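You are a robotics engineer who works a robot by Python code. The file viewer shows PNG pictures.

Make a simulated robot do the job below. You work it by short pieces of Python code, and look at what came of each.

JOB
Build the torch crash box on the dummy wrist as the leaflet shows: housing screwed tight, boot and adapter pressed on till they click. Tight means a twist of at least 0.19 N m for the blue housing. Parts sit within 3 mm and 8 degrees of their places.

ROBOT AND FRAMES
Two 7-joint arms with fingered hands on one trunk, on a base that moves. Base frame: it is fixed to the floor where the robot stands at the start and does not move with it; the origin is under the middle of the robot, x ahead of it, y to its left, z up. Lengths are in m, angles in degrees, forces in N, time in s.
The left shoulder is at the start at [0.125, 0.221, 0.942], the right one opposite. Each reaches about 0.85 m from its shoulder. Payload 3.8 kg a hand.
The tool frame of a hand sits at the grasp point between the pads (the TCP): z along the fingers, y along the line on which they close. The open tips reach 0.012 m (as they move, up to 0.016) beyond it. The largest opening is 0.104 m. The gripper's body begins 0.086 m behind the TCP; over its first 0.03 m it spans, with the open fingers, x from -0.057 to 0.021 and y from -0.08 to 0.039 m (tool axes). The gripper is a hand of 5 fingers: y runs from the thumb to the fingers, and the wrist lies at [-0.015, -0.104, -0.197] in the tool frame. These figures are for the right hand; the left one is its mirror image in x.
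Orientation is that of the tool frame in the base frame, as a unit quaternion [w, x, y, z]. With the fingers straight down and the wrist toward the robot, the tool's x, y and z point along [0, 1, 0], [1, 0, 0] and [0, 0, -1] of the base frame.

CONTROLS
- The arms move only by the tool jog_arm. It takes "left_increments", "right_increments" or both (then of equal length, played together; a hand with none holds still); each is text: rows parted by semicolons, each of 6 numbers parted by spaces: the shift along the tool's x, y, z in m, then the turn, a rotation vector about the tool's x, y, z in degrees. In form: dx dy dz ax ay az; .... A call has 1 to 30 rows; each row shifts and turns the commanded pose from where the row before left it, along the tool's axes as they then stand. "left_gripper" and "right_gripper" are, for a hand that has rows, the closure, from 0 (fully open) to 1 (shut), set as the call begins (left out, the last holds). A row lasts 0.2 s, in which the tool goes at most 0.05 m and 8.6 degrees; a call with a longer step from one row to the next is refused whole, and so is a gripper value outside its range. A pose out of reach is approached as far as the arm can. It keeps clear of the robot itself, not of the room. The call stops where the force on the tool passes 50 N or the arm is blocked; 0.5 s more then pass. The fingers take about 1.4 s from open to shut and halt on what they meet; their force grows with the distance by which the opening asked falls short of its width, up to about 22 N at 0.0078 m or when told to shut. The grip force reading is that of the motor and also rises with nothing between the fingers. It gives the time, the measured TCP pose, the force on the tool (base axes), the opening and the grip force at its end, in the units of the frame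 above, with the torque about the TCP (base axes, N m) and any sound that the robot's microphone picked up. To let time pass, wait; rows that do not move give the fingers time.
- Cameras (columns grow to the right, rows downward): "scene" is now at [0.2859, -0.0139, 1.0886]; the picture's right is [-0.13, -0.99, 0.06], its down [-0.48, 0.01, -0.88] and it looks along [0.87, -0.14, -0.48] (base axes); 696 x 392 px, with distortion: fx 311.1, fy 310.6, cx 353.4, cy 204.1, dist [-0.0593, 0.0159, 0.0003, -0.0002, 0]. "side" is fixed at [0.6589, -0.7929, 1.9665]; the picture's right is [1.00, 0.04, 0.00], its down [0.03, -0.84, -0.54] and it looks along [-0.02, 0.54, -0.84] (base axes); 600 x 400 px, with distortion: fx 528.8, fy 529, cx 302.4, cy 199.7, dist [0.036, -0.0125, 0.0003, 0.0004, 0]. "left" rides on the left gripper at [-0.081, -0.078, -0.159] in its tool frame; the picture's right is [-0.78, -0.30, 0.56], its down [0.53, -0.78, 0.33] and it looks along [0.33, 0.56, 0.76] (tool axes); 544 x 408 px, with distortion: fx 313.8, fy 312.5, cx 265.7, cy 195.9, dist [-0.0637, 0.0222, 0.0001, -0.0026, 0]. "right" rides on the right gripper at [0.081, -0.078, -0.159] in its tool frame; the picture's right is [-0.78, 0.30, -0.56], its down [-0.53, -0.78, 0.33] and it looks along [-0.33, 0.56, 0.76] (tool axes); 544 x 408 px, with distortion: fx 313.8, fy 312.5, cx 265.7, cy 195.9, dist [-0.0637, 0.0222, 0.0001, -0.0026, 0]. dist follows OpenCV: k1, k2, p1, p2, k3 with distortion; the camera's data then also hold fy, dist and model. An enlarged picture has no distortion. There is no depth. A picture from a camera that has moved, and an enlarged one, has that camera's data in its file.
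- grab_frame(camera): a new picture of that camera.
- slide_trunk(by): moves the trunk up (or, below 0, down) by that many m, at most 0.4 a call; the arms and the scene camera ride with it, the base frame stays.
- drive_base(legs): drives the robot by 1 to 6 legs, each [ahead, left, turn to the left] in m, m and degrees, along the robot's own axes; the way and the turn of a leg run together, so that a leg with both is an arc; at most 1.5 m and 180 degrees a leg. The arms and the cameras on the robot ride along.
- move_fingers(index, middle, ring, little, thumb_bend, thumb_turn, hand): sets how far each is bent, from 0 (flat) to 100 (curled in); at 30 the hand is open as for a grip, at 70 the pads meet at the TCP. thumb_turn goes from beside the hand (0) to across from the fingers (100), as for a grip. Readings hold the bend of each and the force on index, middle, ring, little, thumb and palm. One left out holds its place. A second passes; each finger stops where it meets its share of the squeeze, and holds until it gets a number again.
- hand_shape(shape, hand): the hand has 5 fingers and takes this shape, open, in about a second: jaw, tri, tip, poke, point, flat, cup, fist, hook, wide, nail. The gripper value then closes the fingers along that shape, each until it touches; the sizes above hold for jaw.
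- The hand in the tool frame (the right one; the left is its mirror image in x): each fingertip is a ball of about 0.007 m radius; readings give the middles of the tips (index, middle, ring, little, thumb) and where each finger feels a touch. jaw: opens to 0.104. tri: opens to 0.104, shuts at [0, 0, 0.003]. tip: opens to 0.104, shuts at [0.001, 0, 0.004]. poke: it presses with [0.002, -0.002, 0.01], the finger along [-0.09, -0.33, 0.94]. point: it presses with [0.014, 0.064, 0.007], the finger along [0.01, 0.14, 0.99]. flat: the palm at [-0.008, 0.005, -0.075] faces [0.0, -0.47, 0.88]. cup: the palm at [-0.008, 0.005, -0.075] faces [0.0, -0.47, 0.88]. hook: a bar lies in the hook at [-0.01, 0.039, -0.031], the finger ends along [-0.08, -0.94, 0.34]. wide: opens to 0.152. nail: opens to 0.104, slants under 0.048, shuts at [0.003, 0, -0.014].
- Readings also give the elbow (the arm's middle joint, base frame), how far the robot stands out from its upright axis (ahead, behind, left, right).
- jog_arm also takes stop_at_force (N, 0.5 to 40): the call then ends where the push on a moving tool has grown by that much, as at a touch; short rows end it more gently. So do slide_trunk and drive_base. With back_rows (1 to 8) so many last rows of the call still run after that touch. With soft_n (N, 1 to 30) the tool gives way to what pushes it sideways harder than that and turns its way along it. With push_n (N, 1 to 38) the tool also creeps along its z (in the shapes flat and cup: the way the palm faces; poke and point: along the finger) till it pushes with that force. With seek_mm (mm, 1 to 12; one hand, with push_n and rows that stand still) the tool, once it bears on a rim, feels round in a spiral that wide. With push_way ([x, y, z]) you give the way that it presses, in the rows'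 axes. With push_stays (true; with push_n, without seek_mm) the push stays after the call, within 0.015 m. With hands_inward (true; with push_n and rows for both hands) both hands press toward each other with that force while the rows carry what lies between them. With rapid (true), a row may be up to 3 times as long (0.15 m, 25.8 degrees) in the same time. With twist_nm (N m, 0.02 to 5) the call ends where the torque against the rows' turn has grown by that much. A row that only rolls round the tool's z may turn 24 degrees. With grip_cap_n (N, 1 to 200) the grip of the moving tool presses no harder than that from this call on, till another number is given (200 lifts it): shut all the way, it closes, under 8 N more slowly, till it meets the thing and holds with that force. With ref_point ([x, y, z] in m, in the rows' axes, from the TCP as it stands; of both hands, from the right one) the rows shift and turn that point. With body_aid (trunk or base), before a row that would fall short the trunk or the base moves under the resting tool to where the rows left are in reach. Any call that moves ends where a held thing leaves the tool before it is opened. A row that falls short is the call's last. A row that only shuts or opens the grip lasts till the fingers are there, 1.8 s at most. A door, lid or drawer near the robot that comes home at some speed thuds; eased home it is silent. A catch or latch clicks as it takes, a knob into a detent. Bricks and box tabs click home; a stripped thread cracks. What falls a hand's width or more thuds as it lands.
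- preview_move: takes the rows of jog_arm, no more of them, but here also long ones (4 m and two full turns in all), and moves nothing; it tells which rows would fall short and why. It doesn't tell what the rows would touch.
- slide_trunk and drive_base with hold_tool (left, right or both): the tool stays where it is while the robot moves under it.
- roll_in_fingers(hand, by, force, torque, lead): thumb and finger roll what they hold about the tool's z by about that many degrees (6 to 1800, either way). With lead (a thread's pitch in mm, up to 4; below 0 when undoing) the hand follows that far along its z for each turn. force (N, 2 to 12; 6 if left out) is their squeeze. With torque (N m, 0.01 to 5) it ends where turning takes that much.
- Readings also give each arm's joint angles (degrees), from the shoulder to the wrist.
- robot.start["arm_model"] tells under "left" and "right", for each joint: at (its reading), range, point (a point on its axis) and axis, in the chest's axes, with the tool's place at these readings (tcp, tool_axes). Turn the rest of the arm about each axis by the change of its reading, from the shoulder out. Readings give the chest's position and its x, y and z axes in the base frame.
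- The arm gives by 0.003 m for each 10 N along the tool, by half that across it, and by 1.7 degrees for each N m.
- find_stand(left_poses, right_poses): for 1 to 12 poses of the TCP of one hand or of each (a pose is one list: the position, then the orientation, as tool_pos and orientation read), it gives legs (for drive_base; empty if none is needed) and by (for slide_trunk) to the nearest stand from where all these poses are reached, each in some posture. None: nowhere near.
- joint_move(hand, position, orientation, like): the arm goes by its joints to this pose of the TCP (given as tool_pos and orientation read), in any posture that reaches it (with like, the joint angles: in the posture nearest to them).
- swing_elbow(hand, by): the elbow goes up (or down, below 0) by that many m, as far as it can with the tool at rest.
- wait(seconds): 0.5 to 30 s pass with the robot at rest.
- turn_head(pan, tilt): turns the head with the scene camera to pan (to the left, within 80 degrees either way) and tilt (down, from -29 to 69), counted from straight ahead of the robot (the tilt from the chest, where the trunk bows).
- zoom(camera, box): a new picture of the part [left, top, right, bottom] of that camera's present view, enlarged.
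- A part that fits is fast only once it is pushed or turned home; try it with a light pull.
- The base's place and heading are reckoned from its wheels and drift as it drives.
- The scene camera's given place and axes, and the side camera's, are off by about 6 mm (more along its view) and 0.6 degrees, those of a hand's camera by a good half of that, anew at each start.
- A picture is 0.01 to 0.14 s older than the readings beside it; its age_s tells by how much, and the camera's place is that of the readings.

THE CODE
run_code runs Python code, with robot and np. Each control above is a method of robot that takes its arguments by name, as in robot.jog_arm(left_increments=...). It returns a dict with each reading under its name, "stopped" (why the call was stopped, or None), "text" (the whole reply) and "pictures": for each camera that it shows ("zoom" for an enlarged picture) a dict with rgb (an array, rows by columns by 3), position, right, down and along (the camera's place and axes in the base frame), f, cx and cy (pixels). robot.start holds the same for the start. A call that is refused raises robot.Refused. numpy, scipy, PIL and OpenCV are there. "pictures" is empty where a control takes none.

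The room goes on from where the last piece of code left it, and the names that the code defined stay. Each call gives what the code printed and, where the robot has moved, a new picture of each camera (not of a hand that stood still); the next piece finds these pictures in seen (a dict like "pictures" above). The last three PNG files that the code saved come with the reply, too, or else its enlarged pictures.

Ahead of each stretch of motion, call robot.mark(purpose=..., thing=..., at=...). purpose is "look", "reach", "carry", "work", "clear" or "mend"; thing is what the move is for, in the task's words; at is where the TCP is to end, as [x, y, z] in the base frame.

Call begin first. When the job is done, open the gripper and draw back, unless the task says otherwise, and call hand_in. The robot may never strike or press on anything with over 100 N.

Request:
begin()

```text
The code runs in /workdir/runs/start0.
clock: 0.0
left_tool_pos: [0.4704, 0.0842, 1.1014]
left_orientation: [0.0, 0.707, 0.707, 0.0]
left_force: [-0.5, -0.1, 0.8]
left_torque: [-0.03, -0.02, 0.05]
left_grip_width: 0.1039
left_gripper_force: 0.1
left_shape: jaw
left_bend: [30.0, 30.0, 30.0, 30.0, 30.0, 97.0]
left_finger forces: [0.0, 0.1, 0.0, 0.0, 0.0, 0.0]
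left_fingertips: [[-0.0066, 0.0579, 0.0024], [0.0115, 0.0596, 0.0037], [0.0279, 0.06, -0.0002], [0.0436, 0.0573, -0.0192], [-0.0005, -0.0593, 0.0021]]
left_joint angles: [148.5, 33.0, -63.4, 99.2, 91.9, -115.2, 66.1]
left_elbow: [0.3328, 0.3572, 1.1007]
right_tool_pos: [0.462, -0.3773, 1.161]
right_orientation: [-0.001, 0.707, 0.707, 0.0]
right_force: [-0.4, -0.3, -0.1]
right_torque: [-0.02, 0.0, -0.01]
right_grip_width: 0.1035
right_gripper_force: 0.0
right_shape: jaw
right_bend: [30.0, 30.0, 30.0, 30.0, 30.0, 97.0]
right_finger forces: [0.2, 0.1, 0.0, 0.1, 0.0, 0.0]
right_fingertips: [[0.0061, 0.0584, 0.0031], [-0.0116, 0.0594, 0.004], [-0.0275, 0.0596, 0.0004], [-0.0424, 0.0569, -0.0189], [0.0008, -0.0587, 0.0017]]
right_joint angles: [168.6, 63.3, -81.3, 82.1, 95.0, -115.2, 20.5]
right_elbow: [0.2118, -0.4701, 1.072]
trunk travel left (down, up): [-0.054, 0.403]
robot x, y, heading: [-0.0005, -0.0019, -0.1]
stands out: [0.545, 0.316, 0.433, 0.532]
chest position: [0.0892, -0.0, 0.9579]
chest axes: [[0.9129, 0.0, -0.4082], [0.0, 1.0, 0.0001], [0.4082, -0.0001, 0.9129]]
head pan, tilt: [-8.2, 4.6]
at 0 s; pictures: scene, right, left, side
```

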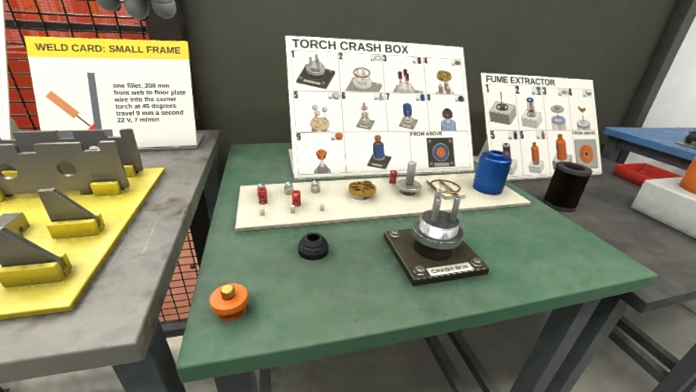

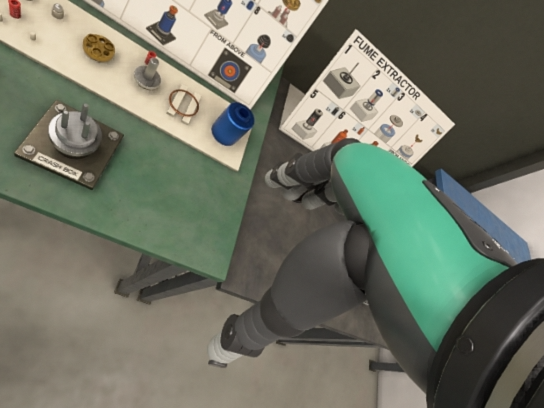

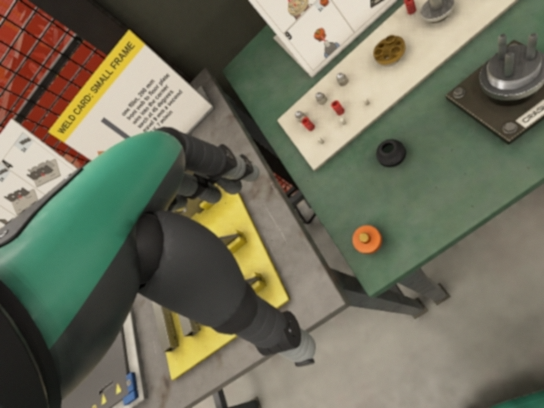

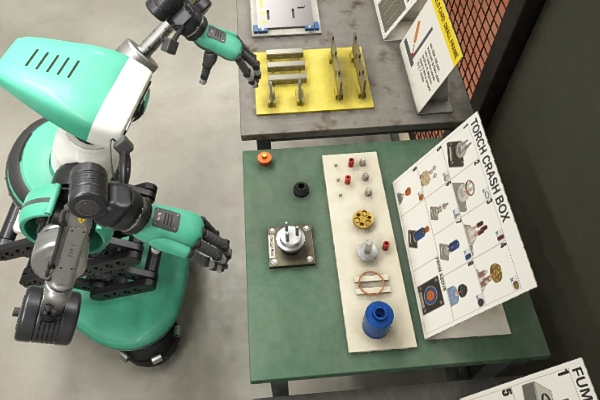

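```python
print(robot.start.keys())
r=robot.zoom(camera="scene", box=[280,30,480,180])
print(r['text'])
from PIL import Image
Image.fromarray(r['pictures']['zoom']['rgb']).save('a.png')
print(r['pictures']['zoom']['rgb'].shape)
print(robot.start['arm_model'])
```

```text
dict_keys(['stopped', 'text', 'clock', 'left_tool_pos', 'left_orientation', 'left_force', 'left_torque', 'left_grip_width', 'left_gripper_force', 'left_shape', 'left_bend', 'left_finger forces', 'left_fingertips', 'left_joint angles', 'left_elbow', 'right_tool_pos', 'right_orientation', 'right_force', 'right_torque', 'right_grip_width', 'right_gripper_force', 'right_shape', 'right_bend', 'right_finger forces', 'right_fingertips', 'right_joint angles', 'right_elbow', 'trunk travel left (down, up)', 'robot x, y, heading', 'stands out', 'chest position', 'chest axes', 'head pan, tilt', 'pictures', 'arm_model'])
2.51 times; it has an f, cx and cy of its own
(390, 696, 3)
{'left': {'at': [148.46, 32.97, -63.43, 99.15, 91.88, -115.17, 66.08], 'range': [[-66.0, 170.0], [-23.0, 147.0], [-147.0, 147.0], [2.0, 144.0], [-164.0, 164.0], [-115.0, 115.0], [-172.0, 172.0]], 'point': [[0.0396, 0.1521, 0.0001], [0.0396, 0.2212, 0.0001], [0.078, 0.2688, 0.0628], [0.1639, 0.3579, 0.2281], [0.1557, 0.2834, 0.3074], [0.1122, 0.0989, 0.4249], [0.1603, 0.0989, 0.3983]], 'axis': [[0.0, -1.0, 0.0001], [-0.8524, 0.0001, 0.5228], [-0.4386, -0.5442, -0.7151], [0.8897, -0.3753, -0.2601], [0.1949, 0.8273, -0.5268], [-0.4418, -0.4055, -0.8002], [-0.8754, 0.0, 0.4833]], 'slides': [False, False, False, False, False, False, False], 'tcp': [0.2881, 0.0839, 0.2875], 'tool_axes': [[0.0, 1.0, 0.0], [0.9129, 0.0, 0.4083], [0.4083, -0.0001, -0.9129]]}, 'right': {'at': [168.62, 63.32, -81.32, 82.14, 95.0, -115.17, 20.52], 'range': [[-66.0, 170.0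], [-23.0, 147.0], [-147.0, 147.0], [2.0, 144.0], [-164.0, 164.0], [-115.0, 115.0], [-172.0, 172.0]], 'point': [[0.0396, -0.152, 0.0001], [0.0396, -0.221, 0.0002], [0.0473, -0.2993, 0.0387], [0.0662, -0.4688, 0.1552], [0.0726, -0.4635, 0.2639], [0.0811, -0.3926, 0.4752], [0.1292, -0.3926, 0.4486]], 'axis': [[0.0, -1.0, 0.0001], [0.9804, 0.0, -0.1969], [0.0884, -0.8935, 0.4402], [-0.9957, -0.0677, 0.0625], [0.0379, 0.3176, 0.9475], [0.1704, -0.9363, 0.307], [0.8751, 0.0005, -0.484]], 'slides': [False, False, False, False, False, False, False], 'tcp': [0.2568, -0.3776, 0.3377], 'tool_axes': [[-0.0008, 1.0, -0.0004], [0.9132, 0.0009, 0.4076], [0.4076, 0.0, -0.9132]]}}
at 0 s; pictures: a.png
```

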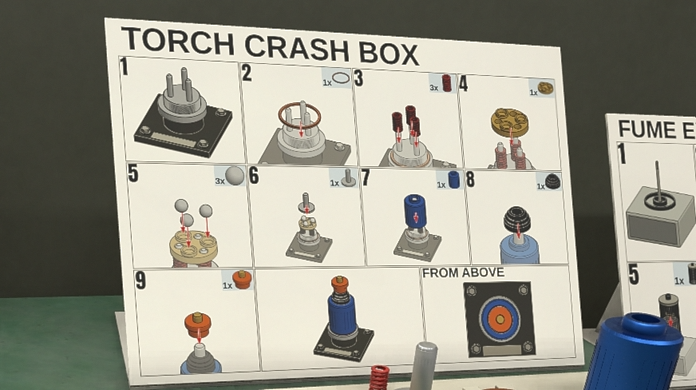

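```python
def Z(cam, box, name=None):
    r=robot.zoom(camera=cam, box=list(box))
    p=r['pictures']['zoom']
    if name: Image.fromarray(p['rgb']).save(name)
    return p
Z('scene',[285,48,385,104],'a.png');Z('scene',[375,52,475,108],'b.png');Z('scene',[285,85,385,141],'c.png')
```

```text
at 0 s; pictures: a.png, b.png, c.png
```

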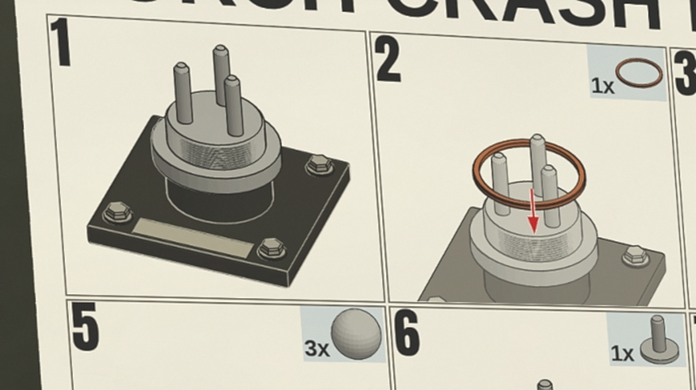

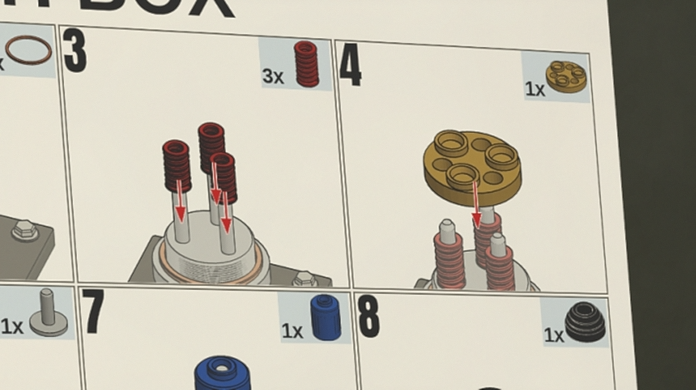

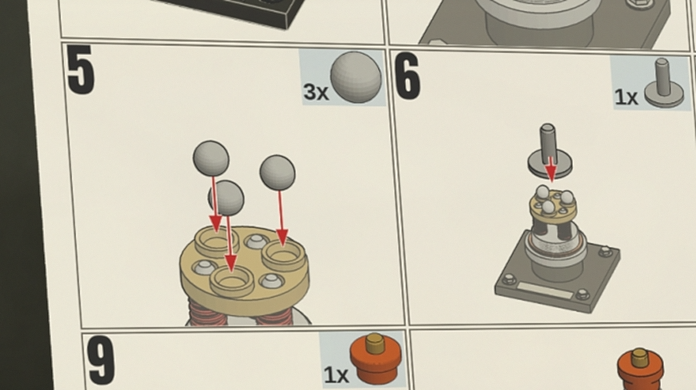

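```python
Z('scene',[375,88,475,144],'a.png');Z('scene',[288,122,388,178],'b.png');Z('scene',[365,122,475,184],'c.png')
```

```text
at 0 s; pictures: a.png, b.png, c.png
```

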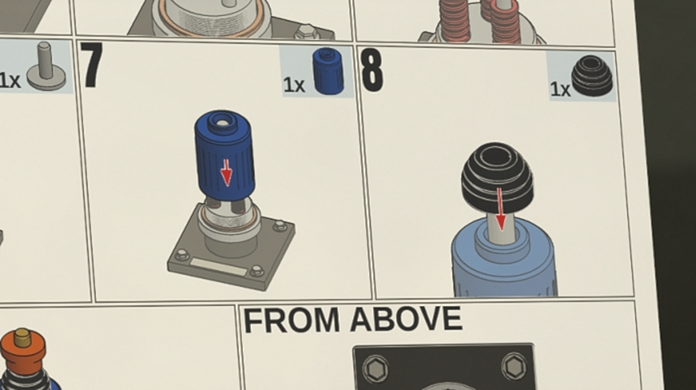

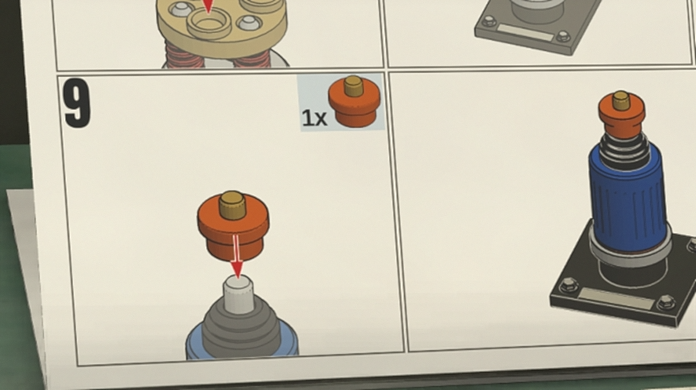

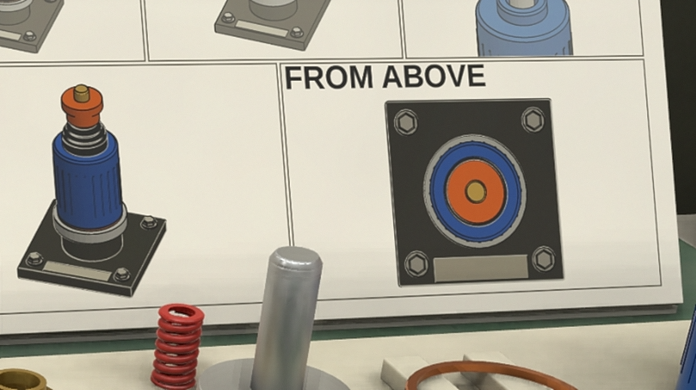

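```python
Z('scene',[240,168,350,230],'a.png');Z('scene',[340,148,470,221],'b.png');Z('scene',[360,185,520,290],'c.png')
```

```text
at 0 s; pictures: a.png, b.png, c.png
```

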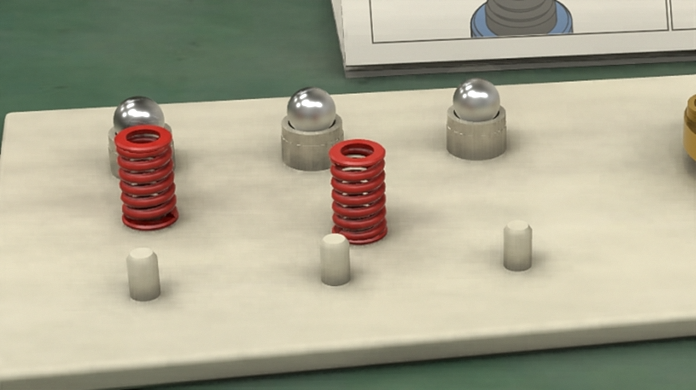

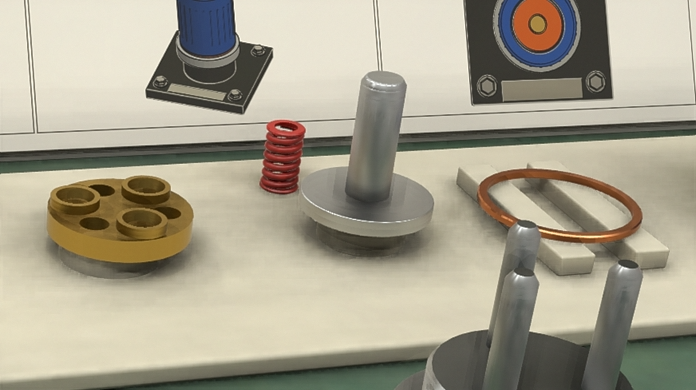

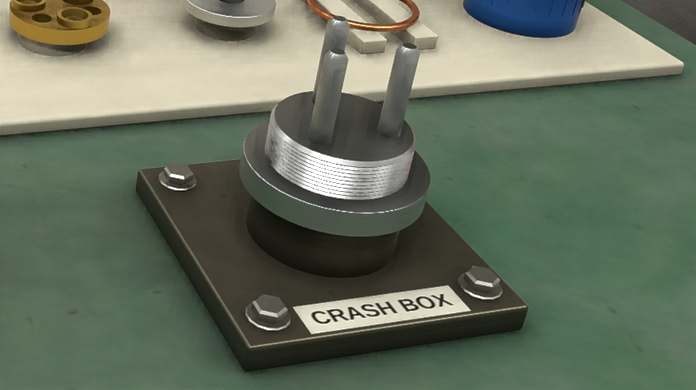

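```python
Z('side',[305,145,405,212],'a.png');Z('side',[320,200,420,300],'b.png');Z('side',[245,205,335,275],'c.png')
```

```text
at 0 s; pictures: a.png, b.png, c.png
```

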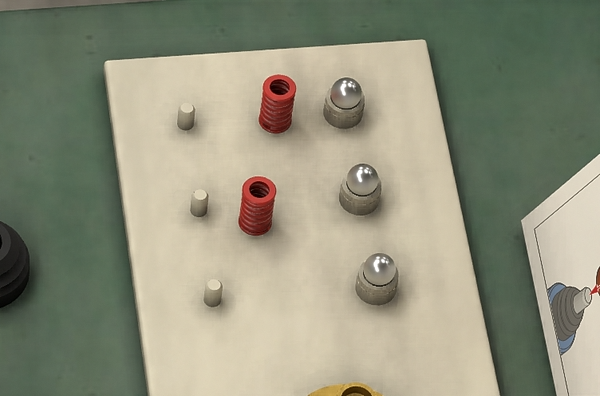

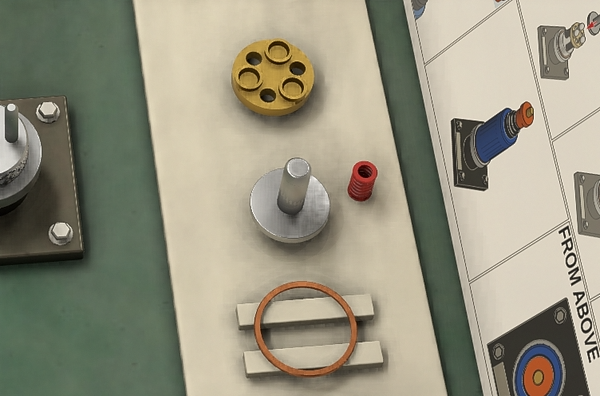

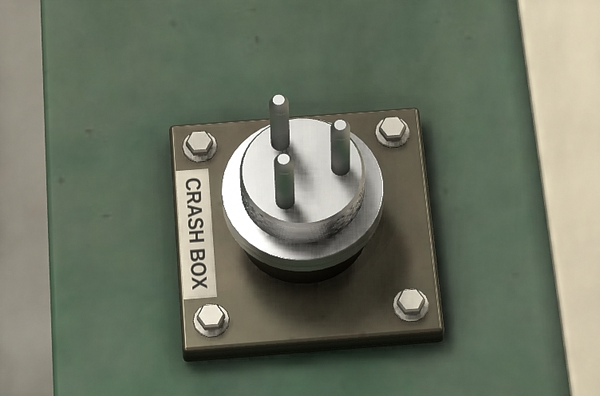

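```python
Z('scene',[440,140,550,205],'a.png');Z('scene',[275,220,355,265],'b.png');Z('scene',[185,275,275,326],'c.png')
```

```text
at 0 s; pictures: a.png, b.png, c.png
```

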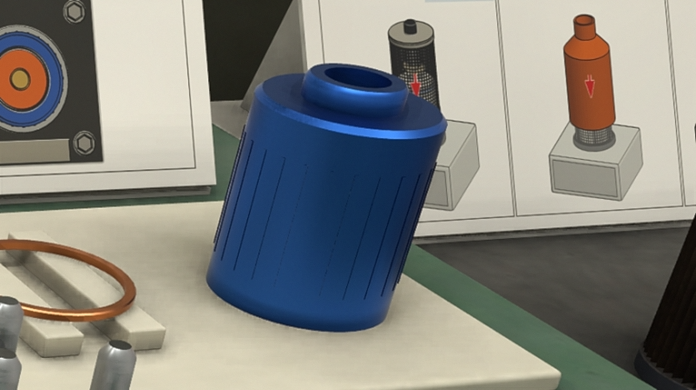

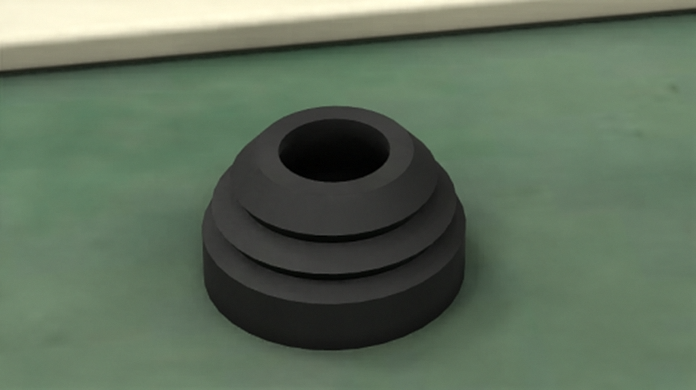

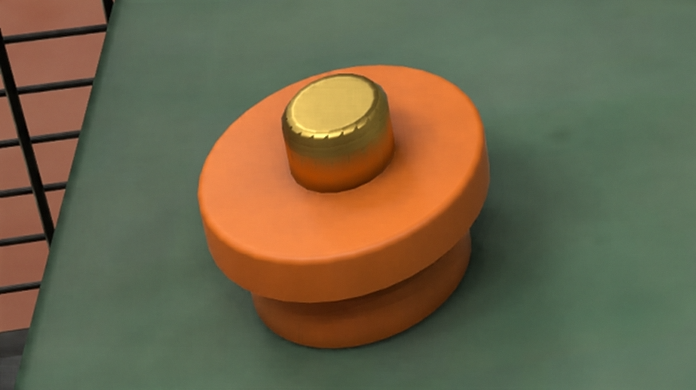

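```python
import cv2, pickle
P={}
def ZZ(key,cam,box,name=None):
    p=Z(cam,box,name); P[key]=p
    print(key,p['rgb'].shape,{k:(np.round(v,4).tolist() if k!='rgb' else 0) for k,v in p.items() if k not in('rgb','model')})
    return p
ZZ('R_wrist','right',[5,85,135,195],'a.png')
ZZ('L_wrist','left',[430,20,544,145],'b.png')
ZZ('S_wrist','scene',[375,185,505,290],'c.png')
ZZ('D_wrist','side',[245,205,335,275])
for k,v in robot.start['pictures'].items(): print(k,{a:b for a,b in v.items() if a!='rgb'})
```

```text
R_wrist (410, 544, 3) {'position': [0.3831, -0.2971, 1.3186], 'right': [0.2983, -0.776, 0.5558], 'down': [-0.777, -0.5356, -0.3309], 'along': [0.5545, -0.3331, -0.7627], 'f': 1123.4, 'cx': 989.4, 'cy': 412.7, 'age_s': 0.037}
L_wrist (410, 544, 3) {'position': [0.3924, 0.0039, 1.2606], 'right': [-0.2953, -0.777, -0.5559], 'down': [-0.7773, 0.5337, -0.333], 'along': [0.5555, 0.3338, -0.7616], 'f': 961.4, 'cx': -377.8, 'cy': 569.4, 'age_s': 0.015}
S_wrist (390, 696, 3) {'position': [0.2859, -0.0139, 1.0886], 'right': [-0.1301, -0.9898, 0.0581], 'down': [-0.4796, 0.0115, -0.8774], 'along': [0.8678, -0.142, -0.4762], 'f': 1132.3, 'cx': 27.8, 'cy': 70.7, 'age_s': 0.02}
D_wrist (396, 600, 3) {'position': [0.6589, -0.7929, 1.9665], 'right': [0.9991, 0.0412, 0.0], 'down': [0.0346, -0.8381, -0.5445], 'along': [-0.0225, 0.544, -0.8388], 'f': 2994.0, 'cx': 370.0, 'cy': -30.3, 'age_s': 0.03}
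scene {'position': array([ 0.2859, -0.0139,  1.0886]), 'right': array([-0.1301, -0.9898,  0.0581]), 'down': array([-0.4796,  0.0115, -0.8774]), 'along': array([ 0.8678, -0.142 , -0.4762]), 'f': 311.1, 'cx': 353.4, 'cy': 204.1, 'fy': 310.6, 'dist': array([-0.0593,  0.0159,  0.0003, -0.0002,  0.    ]), 'model': 'radial', 'age_s': 0.02}
right {'position': array([ 0.3831, -0.2971,  1.3186]), 'right': array([ 0.2983, -0.776 ,  0.5558]), 'down': array([-0.777 , -0.5356, -0.3309]), 'along': array([ 0.5545, -0.3331, -0.7627]), 'f': 313.8, 'cx': 265.7, 'cy': 195.9, 'fy': 312.5, 'dist': array([-0.0637,  0.0222,  0.0001, -0.0026,  0.    ]), 'model': 'radial', 'age_s': 0.037}
left {'position': array([0.3924, 0.0039, 1.2606]), 'right': array([-0.2953, -0.777 , -0.5559]), 'down': array([-0.7773,  0.5337, -0.333 ]), 'along': array([ 0.5555,  0.3338, -0.7616]), 'f': 313.8, 'cx': 265.7, 'cy': 195.9, 'fy': 312.5, 'dist': array([-0.0637,  0.0222,  0.0001, -0.0026,  0.    ]), 'model': 'radial', 'age_s': 0.015}
side {'position': array([ 0.6589, -0.7929,  1.9665]), 'right': array([0.9991, 0.0412, 0.    ]), 'down': array([ 0.0346, -0.8381, -0.5445]), 'along': array([-0.0225,  0.544 , -0.8388]), 'f': 528.8, 'cx': 302.4, 'cy': 199.7, 'fy': 529.0, 'dist': array([ 0.036 , -0.0125,  0.0003,  0.0004,  0.    ]), 'model': 'radial', 'age_s': 0.03}
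at 0 s; pictures: a.png, b.png, c.png
```

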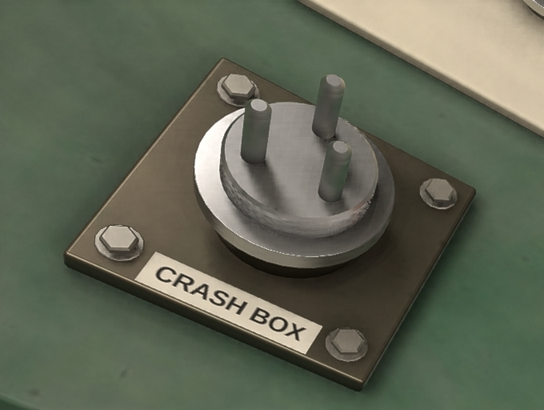

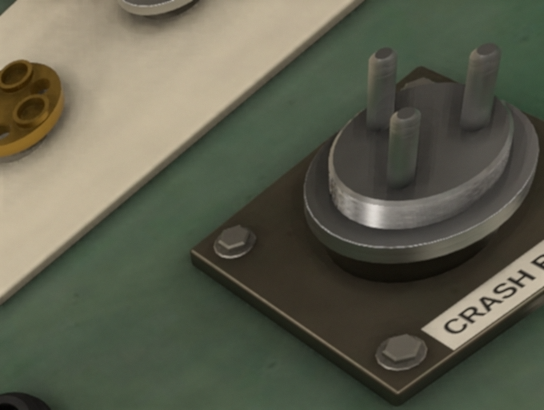

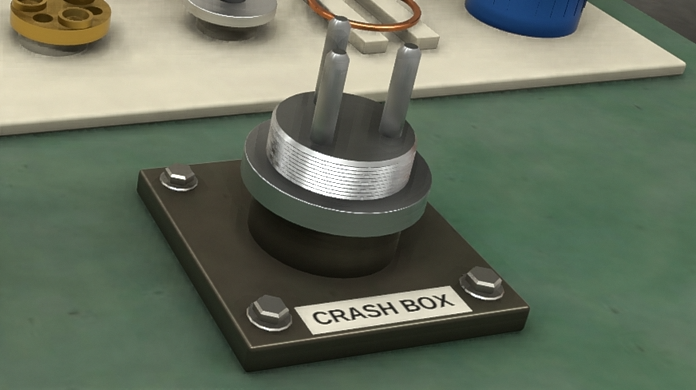

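```python
ZZ('L_tray','left',[275,50,395,175],'a.png')
ZZ('R_tray','right',[70,15,205,130],'b.png')
ZZ('R_house','right',[150,75,275,180],'c.png')
```

```text
L_tray (410, 544, 3) {'position': [0.3924, 0.0039, 1.2606], 'right': [-0.2953, -0.777, -0.5559], 'down': [-0.7773, 0.5337, -0.333], 'along': [0.5555, 0.3338, -0.7616], 'f': 994.9, 'cx': 46.5, 'cy': 476.0, 'age_s': 0.015}
R_tray (410, 544, 3) {'position': [0.3831, -0.2971, 1.3186], 'right': [0.2983, -0.776, 0.5558], 'down': [-0.777, -0.5356, -0.3309], 'along': [0.5545, -0.3331, -0.7627], 'f': 1059.5, 'cx': 715.1, 'cy': 633.9, 'age_s': 0.037}
R_house (410, 544, 3) {'position': [0.3831, -0.2971, 1.3186], 'right': [0.2983, -0.776, 0.5558], 'down': [-0.777, -0.5356, -0.3309], 'along': [0.5545, -0.3331, -0.7627], 'f': 1197.5, 'cx': 477.3, 'cy': 470.3, 'age_s': 0.037}
at 0 s; pictures: a.png, b.png, c.png
```

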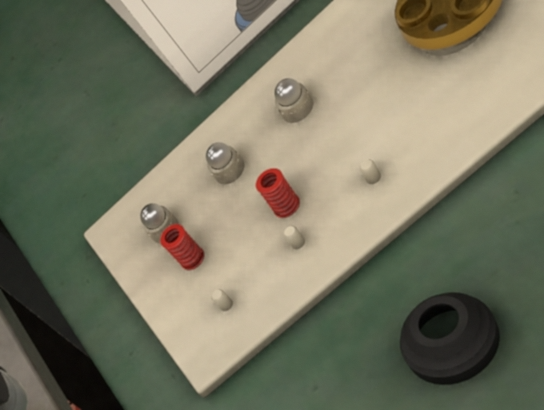

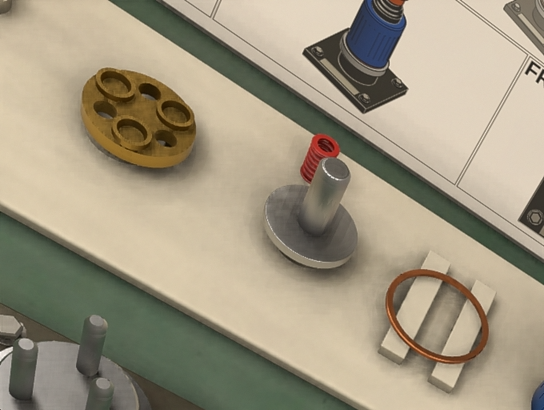

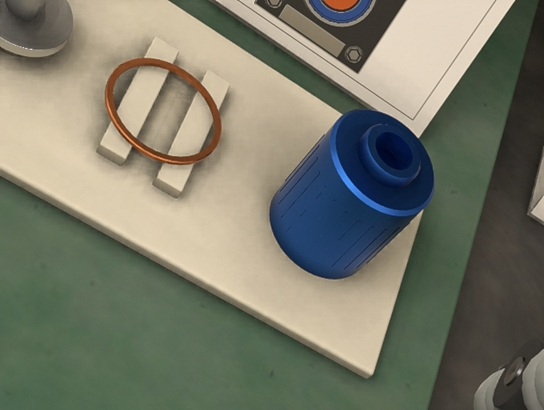

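```python
ZZ('L_boot','left',[325,125,445,305],'a.png')
ZZ('D_boot','side',[235,140,335,206],'b.png')
ZZ('D_house','side',[335,285,435,360],'c.png')
ZZ('D_tray1','side',[305,145,405,212]);ZZ('D_tray2','side',[320,200,420,300])
ZZ('S_tray1','scene',[240,168,350,230]);ZZ('S_tray2','scene',[340,148,470,221])
ZZ('S_house','scene',[440,140,550,205]);ZZ('S_boot','scene',[275,220,355,265]);ZZ('S_adap','scene',[185,275,275,326]);
```

```text
L_boot (410, 544, 3) {'position': [0.3924, 0.0039, 1.2606], 'right': [-0.2953, -0.777, -0.5559], 'down': [-0.7773, 0.5337, -0.333], 'along': [0.5555, 0.3338, -0.7616], 'f': 692.0, 'cx': 2.3, 'cy': 160.9, 'age_s': 0.015}
D_boot (396, 600, 3) {'position': [0.6589, -0.7929, 1.9665], 'right': [0.9991, 0.0412, 0.0], 'down': [0.0346, -0.8381, -0.5445], 'along': [-0.0225, 0.544, -0.8388], 'f': 3172.7, 'cx': 404.3, 'cy': 357.8, 'age_s': 0.03}
D_house (396, 600, 3) {'position': [0.6589, -0.7929, 1.9665], 'right': [0.9991, 0.0412, 0.0], 'down': [0.0346, -0.8381, -0.5445], 'along': [-0.0225, 0.544, -0.8388], 'f': 2803.0, 'cx': -136.3, 'cy': -450.6, 'age_s': 0.03}
D_tray1 (396, 600, 3) {'position': [0.6589, -0.7929, 1.9665], 'right': [0.9991, 0.0412, 0.0], 'down': [0.0346, -0.8381, -0.5445], 'along': [-0.0225, 0.544, -0.8388], 'f': 3127.6, 'cx': -10.6, 'cy': 323.1, 'age_s': 0.03}
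D_tray2 (396, 600, 3) {'position': [0.6589, -0.7929, 1.9665], 'right': [0.9991, 0.0412, 0.0], 'down': [0.0346, -0.8381, -0.5445], 'along': [-0.0225, 0.544, -0.8388], 'f': 2097.8, 'cx': 32.2, 'cy': -1.4, 'age_s': 0.03}
S_tray1 (390, 696, 3) {'position': [0.2859, -0.0139, 1.0886], 'right': [-0.1301, -0.9898, 0.0581], 'down': [-0.4796, 0.0115, -0.8774], 'along': [0.8678, -0.142, -0.4762], 'f': 1935.5, 'cx': 714.1, 'cy': 226.8, 'age_s': 0.02}
S_tray2 (390, 696, 3) {'position': [0.2859, -0.0139, 1.0886], 'right': [-0.1301, -0.9898, 0.0581], 'down': [-0.4796, 0.0115, -0.8774], 'along': [0.8678, -0.142, -0.4762], 'f': 1640.9, 'cx': 72.7, 'cy': 299.5, 'age_s': 0.02}
S_house (390, 696, 3) {'position': [0.2859, -0.0139, 1.0886], 'right': [-0.1301, -0.9898, 0.0581], 'down': [-0.4796, 0.0115, -0.8774], 'along': [0.8678, -0.142, -0.4762], 'f': 1816.5, 'cx': -494.6, 'cy': 384.2, 'age_s': 0.02}
S_boot (390, 696, 3) {'position': [0.2859, -0.0139, 1.0886], 'right': [-0.1301, -0.9898, 0.0581], 'down': [-0.4796, 0.0115, -0.8774], 'along': [0.8678, -0.142, -0.4762], 'f': 2669.3, 'cx': 679.2, 'cy': -137.1, 'age_s': 0.02}
S_adap (390, 696, 3) {'position': [0.2859, -0.0139, 1.0886], 'right': [-0.1301, -0.9898, 0.0581], 'down': [-0.4796, 0.0115, -0.8774], 'along': [0.8678, -0.142, -0.4762], 'f': 2260.7, 'cx': 1261.4, 'cy': -519.2, 'age_s': 0.02}
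at 0 s; pictures: a.png, b.png, c.png
```

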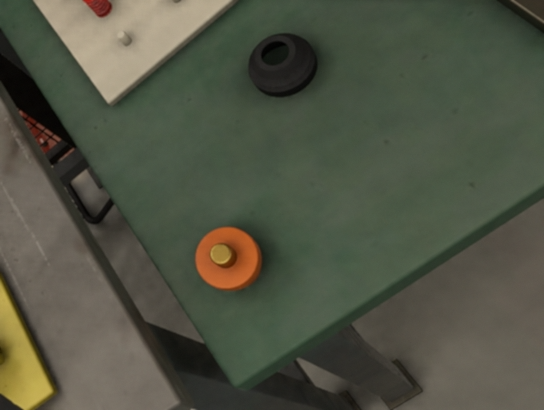

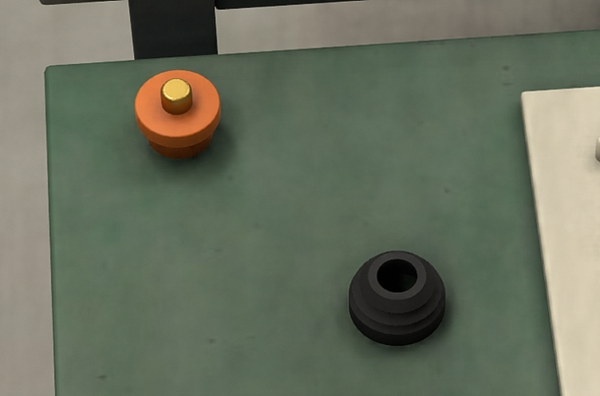

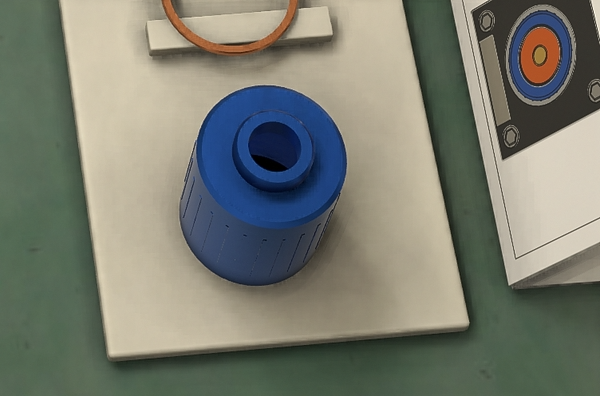

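```python
from scipy.optimize import least_squares
from scipy.spatial.transform import Rotation as Rot
obs={
'pA':{'D_wrist':(279,100),'R_wrist':(258,104),'L_wrist':(406,114),'S_wrist':(338,52)},
'pB':{'D_wrist':(283,159),'R_wrist':(340,147),'L_wrist':(487,50),'S_wrist':(411,45)},
'pC':{'D_wrist':(340,125),'R_wrist':(333,80),'L_wrist':(385,54),'S_wrist':(341,18)},
'NL':{'D_wrist':(199,141),'R_wrist':(118,237),'L_wrist':(402,346),'S_wrist':(269,304)},
'NR':{'D_wrist':(210,315),'R_wrist':(346,342),'S_wrist':(484,275)},
'FL':{'D_wrist':(393,127),'R_wrist':(237,84),'L_wrist':(234,236),'S_wrist':(178,171)},
'FR':{'D_wrist':(411,301),'R_wrist':(438,189)},
'b1':{'S_tray1':(139,121),'D_tray1':(346,93),'L_tray':(153,217)},
'b2':{'S_tray1':(311,111),'D_tray1':(363,180),'L_tray':(220,156)},
'b3':{'S_tray1':(476,102),'D_tray1':(380,269),'L_tray':(289,92)},
's1':{'S_tray1':(143,138),'D_tray1':(280,87),'L_tray':(174,236)},
's2':{'S_tray1':(357,152),'D_tray1':(259,189),'L_tray':(270,180)},
's3':{'S_tray2':(286,128),'D_tray2':(366,170),'R_tray':(325,146)},
'stem':{'S_tray2':(385,79),'D_tray2':(297,167),'R_tray':(335,168)},
'adap':{'S_adap':(332,104),'D_boot':(176,89),'L_boot':(220,253)},
'boot':{'S_boot':(334,150),'D_boot':(397,275),'L_tray':(438,320)},
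'house':{'S_house':(358,77),'D_house':(274,146),'R_house':(394,151)},
'tNL':{'D_boot':(523,93),'L_tray':(202,392)},
'tFL':{'D_tray1':(425,41),'L_tray':(85,234),'S_tray1':(6,114)},
'tNR':{'D_house':(109,357),'R_house':(372,374),'S_wrist':(684,64)},
'tabNL':{'D_boot':(46,67),'L_boot':(240,388)},
'ring':{'S_tray2':(559,204),'D_tray2':(306,329),'R_tray':(437,315)},
'cup1':{'S_tray2':(75,194),'D_tray2':(279,50),'R_tray':(113,82)},
'cup2':{'S_tray2':(142,218),'D_tray2':(249,78),'R_tray':(131,131)},
'cup3':{'S_tray2':(146,185),'D_tray2':(292,88),'R_tray':(176,112)},
}
def camR(p): 
    M=np.array([p['right'],p['down'],p['along']]).T
    u,s,vt=np.linalg.svd(M); return u@vt
CORR={k:np.zeros(6) for k in 'SDLR'}   # in camera axes: shift, rotvec
def campose(p,c):
    R=camR(p); return np.array(p['position'])+R@c[:3], R@Rot.from_rotvec(c[3:]).as_matrix()
def proj(p,X,c):
    o,R=campose(p,c); v=(np.asarray(X)-o)@R
    return np.stack([p['cx']+p['f']*v[...,0]/v[...,2],p['cy']+p['f']*v[...,1]/v[...,2]],-1)
def ray(p,uv,c):
    o,R=campose(p,c); d=R@np.array([(uv[0]-p['cx'])/p['f'],(uv[1]-p['cy'])/p['f'],1]); return o,d/np.linalg.norm(d)
def tri(ob):
    A=np.zeros((3,3));b=np.zeros(3)
    for k,uv in ob.items():
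        o,d=ray(P[k],uv,CORR[k[0]]);M=np.eye(3)-np.outer(d,d);A+=M;b+=M@o
    return np.linalg.solve(A,b)
def onz(k,uv,z):
    o,d=ray(P[k],uv,CORR[k[0]]); return o+d*(z-o[2])/d[2]
names=list(obs)
X0=np.array([tri(obs[n]) for n in names])
sig={'S':[.004,.004,.007]+[np.radians(.45)]*3,'D':[.004,.004,.007]+[np.radians(.45)]*3,'L':[.002,.002,.004]+[np.radians(.25)]*3,'R':[.002,.002,.004]+[np.radians(.25)]*3}
def res(x):
    C={k:x[6*i:6*i+6] for i,k in enumerate('SDLR')}; X=x[24:].reshape(-1,3); r=[]
    for n,Xn in zip(names,X):
        for k,uv in obs[n].items(): r+=list((proj(P[k],Xn,C[k[0]])-uv)/1.2)
    for k in C: r+=list(C[k]/sig[k])
    D=dict(zip(names,X))
    for grp in (['pA','pB','pC'],['NL','NR','FL','FR'],['b1','b2','b3'],['s1','s2','s3'],['tNL','tFL','tNR'],['cup1','cup2','cup3']):
        zs=np.array([D[g][2] for g in grp]); r+=list((zs-zs.mean())/0.0002)
    return np.array(r)
s=least_squares(res,np.r_[np.zeros(24),X0.ravel()],x_scale=0.001)
for i,k in enumerate('SDLR'): CORR[k]=s.x[6*i:6*i+6]; print(k,np.round(CORR[k][:3]*1000,1),np.round(np.degrees(CORR[k][3:]),2))
W=dict(zip(names,s.x[24:].reshape(-1,3)))
for n in names: print(n,np.round(W[n],4),{k:np.round(proj(P[k],W[n],CORR[k[0]])-uv,1).tolist() for k,uv in obs[n].items()})
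cov=np.linalg.inv(s.jac.T@s.jac); print(np.sqrt(np.diag(cov))[24:27])
```

```text
S [-1.7  0.5  1.4] [0.22 0.24 0.2 ]
D [3.5 1.1 6.6] [0.21 0.44 0.05]
L [ 1.3  1.8 -0.3] [-0.19 -0.15  0.21]
R [ 1.7 -1.2 -3.8] [0.11 0.26 0.07]
pA [ 0.6094 -0.1725  0.9179] {'D_wrist': [0.1, -0.4], 'R_wrist': [-0.3, 0.2], 'L_wrist': [0.3, -0.2], 'S_wrist': [0.0, -0.7]}
pB [ 0.6125 -0.2001  0.918 ] {'D_wrist': [0.5, 0.1], 'R_wrist': [-0.1, -0.3], 'L_wrist': [0.5, -0.1], 'S_wrist': [-0.5, 0.8]}
pC [ 0.6345 -0.1835  0.918 ] {'D_wrist': [0.2, 0.0], 'R_wrist': [-0.0, -0.1], 'L_wrist': [0.1, -0.0], 'S_wrist': [-0.1, 0.4]}
NL [ 0.5724 -0.1488  0.8406] {'D_wrist': [0.7, 0.1], 'R_wrist': [-0.7, 0.3], 'L_wrist': [-0.7, -0.2], 'S_wrist': [1.1, 0.3]}
NR [ 0.5821 -0.2319  0.8407] {'D_wrist': [-0.5, 0.3], 'R_wrist': [0.6, -1.0], 'S_wrist': [-0.3, 1.1]}
FL [ 0.6554 -0.1384  0.8406] {'D_wrist': [0.1, -0.2], 'R_wrist': [-0.1, 0.3], 'L_wrist': [-0.4, 0.6], 'S_wrist': [0.8, -0.7]}
FR [ 0.6653 -0.2214  0.8406] {'D_wrist': [-0.4, -1.1], 'R_wrist': [1.0, 0.1]}
b1 [0.7976 0.068  0.8463] {'S_tray1': [-0.4, 0.3], 'D_tray1': [0.1, -0.0], 'L_tray': [0.6, -0.8]}
b2 [0.8037 0.0205 0.8463] {'S_tray1': [0.3, 0.3], 'D_tray1': [-0.2, -0.4], 'L_tray': [-0.6, -0.4]}
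b3 [ 0.8096 -0.0269  0.8463] {'S_tray1': [0.3, -0.2], 'D_tray1': [-0.2, 0.2], 'L_tray': [-0.7, 0.3]}
s1 [0.767  0.0624 0.856 ] {'S_tray1': [0.0, -0.5], 'D_tray1': [-0.3, 0.4], 'L_tray': [-0.4, 0.3]}
s2 [0.7573 0.0061 0.8561] {'S_tray1': [-0.1, -0.4], 'D_tray1': [0.2, 0.7], 'L_tray': [0.1, 0.8]}
s3 [ 0.8461 -0.1834  0.856 ] {'S_tray2': [-0.6, -0.4], 'D_tray2': [-0.7, 1.9], 'R_tray': [-0.3, -0.5]}
stem [ 0.8006 -0.2026  0.8932] {'S_tray2': [-0.3, -0.6], 'D_tray2': [0.1, 0.7], 'R_tray': [-0.6, 0.5]}
adap [0.5373 0.071  0.8545] {'S_adap': [-0.1, 0.1], 'D_boot': [0.7, -0.8], 'L_boot': [1.7, -0.1]}
boot [ 0.6382 -0.0193  0.846 ] {'S_boot': [-0.4, -0.4], 'D_boot': [0.7, 0.3], 'L_tray': [1.6, 0.9]}
house [ 0.8149 -0.3773  0.9105] {'S_house': [-0.3, -0.1], 'D_house': [-0.5, 0.5], 'R_house': [0.1, -0.4]}
tNL [0.6903 0.0934 0.8304] {'D_boot': [-0.4, 0.2], 'L_tray': [-0.5, -0.4]}
tFL [0.8367 0.1122 0.8305] {'D_tray1': [0.2, -0.9], 'L_tray': [-0.3, 0.5], 'S_tray1': [0.7, 0.4]}
tNR [ 0.7561 -0.438   0.8305] {'D_house': [0.6, -0.4], 'R_house': [-0.1, 0.4], 'S_wrist': [0.4, 0.3]}
tabNL [0.4725 0.1066 0.8208] {'D_boot': [-1.3, 0.8], 'L_boot': [-1.6, -0.9]}
ring [ 0.8086 -0.28    0.8413] {'S_tray2': [-0.9, -0.3], 'D_tray2': [-0.6, -0.1], 'R_tray': [0.9, 0.9]}
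cup1 [ 0.7973 -0.0965  0.8511] {'S_tray2': [-0.4, 0.8], 'D_tray2': [-0.3, -0.2], 'R_tray': [0.9, -0.1]}
cup2 [ 0.7785 -0.1171  0.8511] {'S_tray2': [0.6, 0.1], 'D_tray2': [0.1, -0.8], 'R_tray': [0.0, -0.4]}
cup3 [ 0.8054 -0.1234  0.8511] {'S_tray2': [1.0, -0.0], 'D_tray2': [1.0, -0.6], 'R_tray': [-1.0, 0.0]}
[0.00242456 0.00166027 0.00308522]
at 0 s; pictures: none, as the robot has not moved
```

```python
AX=(W['pA']+W['pB']+W['pC'])[:2]/3
print(AX,[ (np.linalg.norm(W[k][:2]-AX),np.degrees(np.arctan2(*(W[k][:2]-AX)[::-1]))) for k in('pA','pB','pC')])
PC=(W['cup1']+W['cup2']+W['cup3'])[:2]/3
print(PC,[ (np.linalg.norm(W[k][:2]-PC),np.degrees(np.arctan2(*(W[k][:2]-PC)[::-1]))) for k in('cup1','cup2','cup3')])
def circ(k,ax,pts,z0=0.86):
    def f(x): return [np.linalg.norm(onz(k,uv,x[1])[:2]-ax[:2])-x[0] for uv in pts]
    s=least_squares(f,[0.02,z0],x_scale=.001); return np.round(s.x,4),np.round(s.fun*1000,1)
print('boss top',circ('S_wrist',AX,[(272,117),(300,92),(416,143),(360,161),(300,147)]))
print('boss bottom',circ('S_wrist',AX,[(267,160),(300,188),(360,200),(408,183)]))
print('flange top',circ('S_wrist',AX,[(243,158),(280,200),(360,217),(410,207),(432,178)]))
print('flange bot',circ('S_wrist',AX,[(242,180),(280,218),(360,236),(410,226)]))
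print('ring outer',circ('D_tray2',W['ring'],[(254,329),(306,281),(357,329),(306,377)]))
print('ring outer S',circ('S_tray2',W['ring'],[(477,192),(540,169),(642,218),(580,240)]))
print('plate top',circ('S_tray2',PC,[(47,208),(193,217),(125,243)]))
print('plate bot',circ('S_tray2',PC,[(47,228),(192,237),(125,263)]))
print('stem disc top',circ('S_tray2',W['stem'],[(301,186),(434,203),(370,223),(330,213)]))
print('stem disc bot',circ('S_tray2',W['stem'],[(300,198),(432,216),(370,236)]))
print('house shoulder',circ('S_house',W['house'],[(255,92),(447,124),(350,136),(300,124)]))
print('house bottom',circ('S_house',W['house'],[(207,280),(300,329),(340,331),(386,316)]))
print('house neck top',circ('S_house',W['house'],[(308,72),(406,86),(355,93)]))
print('house hole',circ('S_house',W['house'],[(325,74),(393,82),(358,87),(358,67)]))
print('boot bottom',circ('S_boot',W['boot'],[(204,280),(333,350),(465,270)]))
print('boot band top',circ('S_boot',W['boot'],[(202,235),(333,304),(466,230)]))
print('boot top',circ('S_boot',W['boot'],[(254,152),(334,197),(414,148),(334,106)]))
print('boot hole',circ('S_boot',W['boot'],[(279,150),(334,182),(390,149),(334,119)]))
print('adap top',circ('S_adap',W['adap'],[(200,200),(300,262),(400,237),(485,135),(390,66)]))
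print('adap flange bot',circ('S_adap',W['adap'],[(210,260),(300,302),(400,278),(489,185)]))
print('adap bot',circ('S_adap',W['adap'],[(256,312),(330,348),(420,320),(470,255)]))
print('spring top',circ('S_tray1',W['s2'],[(330,152),(385,151),(357,165),(357,139)]))
print('spring hole',circ('S_tray1',W['s2'],[(342,152),(373,151),(357,159),(357,145)]))
print('ball r',25/P['S_tray1']['f']*np.dot(W['b2']-P['S_tray1']['position'],P['S_tray1']['along']))
def hgt(k,ax,uv):
    o,d=ray(P[k],uv,CORR[k[0]]); t=np.dot(ax[:2]-o[:2],d[:2])/np.dot(d[:2],d[:2]); return o[2]+t*d[2]
print('pin w',25/P['S_wrist']['f']*np.dot(W['pB']-P['S_wrist']['position'],P['S_wrist']['along']))
print('stem w',46/P['S_tray2']['f']*np.dot(W['stem']-P['S_tray2']['position'],P['S_tray2']['along']))
print('cup under ball',circ('S_tray1',W['b2'],[(281,127),(343,126),(312,143)]))
```

```text
[ 0.61881072 -0.18533857] [(np.float64(0.01595218800036247), np.float64(126.35396826473557)), (np.float64(0.01599982318611748), np.float64(-113.0358040731587)), (np.float64(0.01582847776158854), np.float64(6.808867511406442))]
[ 0.7937283  -0.11230247] [(np.float64(0.01625011974508275), np.float64(77.18097113997275)), (np.float64(0.01598478112262361), np.float64(-162.6021365349869)), (np.float64(0.016066230310052814), np.float64(-43.53098739091071))]
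boss top (array([0.0255, 0.8831]), array([ 0.4, -0.2, -0. , -0.9,  0.8]))
boss bottom (array([0.0264, 0.8679]), array([-0. ,  0.4, -0.4,  0. ]))
flange top (array([0.0342, 0.866 ]), array([-0.1,  1.8, -0.8, -1.4,  0.5]))
flange bot (array([0.0338, 0.8578]), array([-0. ,  0.6, -0.6,  0. ]))
ring outer (array([0.03  , 0.8421]), array([-0.1,  0.2, -0.2,  0.2]))
ring outer S (array([0.5862, 1.0874]), array([0., 0., 0., 0.]))
plate top (array([0.0253, 0.8467]), array([ 0.2, -0.2, -0. ]))
plate bot (array([0.0253, 0.8393]), array([-0.2,  0.2,  0. ]))
stem disc top (array([0.0236, 0.8491]), array([-0.2,  0.2,  0.3, -0.4]))
stem disc bot (array([0.0236, 0.844 ]), array([-0.3,  0.3,  0. ]))
house shoulder (array([0.0298, 0.8996]), array([-0.4,  0.3, -0.1,  0.2]))
house bottom (array([0.0295, 0.8317]), array([-0.2,  0.6, -0.6,  0.3]))
house neck top (array([0.0152, 0.9094]), array([-0.1,  0.1,  0. ]))
house hole (array([0.0112, 0.9105]), array([-0.7, -0.4,  0.7,  0.5]))
boot bottom (array([0.0209, 0.823 ]), array([-0.2,  0. ,  0.2]))
boot band top (array([0.021 , 0.8319]), array([-0.1, -0. ,  0.1]))
boot top (array([0.3512, 1.0874]), array([ 0.,  0.,  0., -0.]))
boot hole (array([0.3512, 1.0874]), array([0., 0., 0., 0.]))
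adap top (array([0.0188, 0.8442]), array([-0.3, -0. , -0.1,  0.5, -0. ]))
adap flange bot (array([0.0193, 0.8374]), array([-0. ,  0.2, -0.2,  0. ]))
adap bot (array([0.015 , 0.8233]), array([-0.1, -0. , -0. ,  0.2]))
spring top (array([0.4706, 1.0874]), array([-0., -0.,  0., -0.]))
spring hole (array([0.4706, 1.0874]), array([0., 0., 0., 0.]))
ball r 0.007231064024716326
pin w 0.008635789532577133
stem w 0.015881681493384335
cup under ball (array([0.009 , 0.8405]), array([ 0.1, -0.1,  0. ]))
at 0 s; pictures: none, as the robot has not moved
```

```python
def rad(k,ax,pts,z): return np.round([np.linalg.norm(onz(k,uv,z)[:2]-ax[:2]) for uv in pts],4)
print('boot top',rad('S_boot',W['boot'],[(254,152),(334,197),(414,148),(334,106)],.846))
print('boot hole',rad('S_boot',W['boot'],[(279,150),(334,182),(390,149),(334,119)],.846))
print('spring top',rad('S_tray1',W['s2'],[(330,152),(385,151),(357,165),(357,139)],.856))
print('spring hole',rad('S_tray1',W['s2'],[(342,152),(373,151),(357,159),(357,145)],.856))
print('ring',rad('S_tray2',W['ring'],[(477,192),(540,169),(642,218),(580,240)],.8413))
def overlay(p,c,circles=(),pts=(),name='a.png',scale=2):
    im=cv2.resize(p['rgb'].copy(),None,fx=scale,fy=scale,interpolation=cv2.INTER_CUBIC)
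    t=np.linspace(0,2*np.pi,40)
    for (x,y,z,r) in circles:
        X=np.stack([x+r*np.cos(t),y+r*np.sin(t),z+0*t],-1)
        for u in proj(p,X,c): 
            cv2.circle(im,(int(round((u[0]+.5)*scale-.5)),int(round((u[1]+.5)*scale-.5))),1,(0,255,0),-1)
    for X in pts:
        u=proj(p,X,c); cv2.drawMarker(im,(int(round((u[0]+.5)*scale-.5)),int(round((u[1]+.5)*scale-.5))),(255,0,255),cv2.MARKER_CROSS,12,1)
    Image.fromarray(im).save(name)
ZZ('S_w6','scene',[385,185,495,255])
overlay(P['S_w6'],CORR['S'],[(*AX,.883,.026),(*AX,.868,.026),(*AX,.867,.034),(*AX,.858,.034)]+[(*W[k][:2],z,.004) for k in('pA','pB','pC') for z in(.883,.914)],name='a.png')
ZZ('S_r6','scene',[415,168,480,204])
overlay(P['S_r6'],CORR['S'],[(*W['ring'],.030),(*W['ring'],.027)],name='b.png')
ZZ('S_p6','scene',[340,170,405,206])
overlay(P['S_p6'],CORR['S'],[(*PC,.847,.025),(*PC,.839,.025)],name='c.png')
```

```text
boot top [0.0124 0.0127 0.0126 0.0124]
boot hole [0.0085 0.0088 0.0088 0.0086]
spring top [0.007  0.0074 0.0078 0.0078]
spring hole [0.0039 0.0042 0.0043 0.0041]
ring [0.0296 0.032  0.0301 0.0306]
S_w6 (390, 696, 3) {'position': [0.2859, -0.0139, 1.0886], 'right': [-0.1301, -0.9898, 0.0581], 'down': [-0.4796, 0.0115, -0.8774], 'along': [0.8678, -0.142, -0.4762], 'f': 1706.9, 'cx': -132.6, 'cy': 106.1, 'age_s': 0.02}
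S_r6 (390, 696, 3) {'position': [0.2859, -0.0139, 1.0886], 'right': [-0.1301, -0.9898, 0.0581], 'down': [-0.4796, 0.0115, -0.8774], 'along': [0.8678, -0.142, -0.4762], 'f': 3267.6, 'cx': -648.3, 'cy': 387.2, 'age_s': 0.02}
S_p6 (390, 696, 3) {'position': [0.2859, -0.0139, 1.0886], 'right': [-0.1301, -0.9898, 0.0581], 'down': [-0.4796, 0.0115, -0.8774], 'along': [0.8678, -0.142, -0.4762], 'f': 3325.8, 'cx': 142.9, 'cy': 367.7, 'age_s': 0.02}
at 0 s; pictures: a.png, b.png, c.png
```

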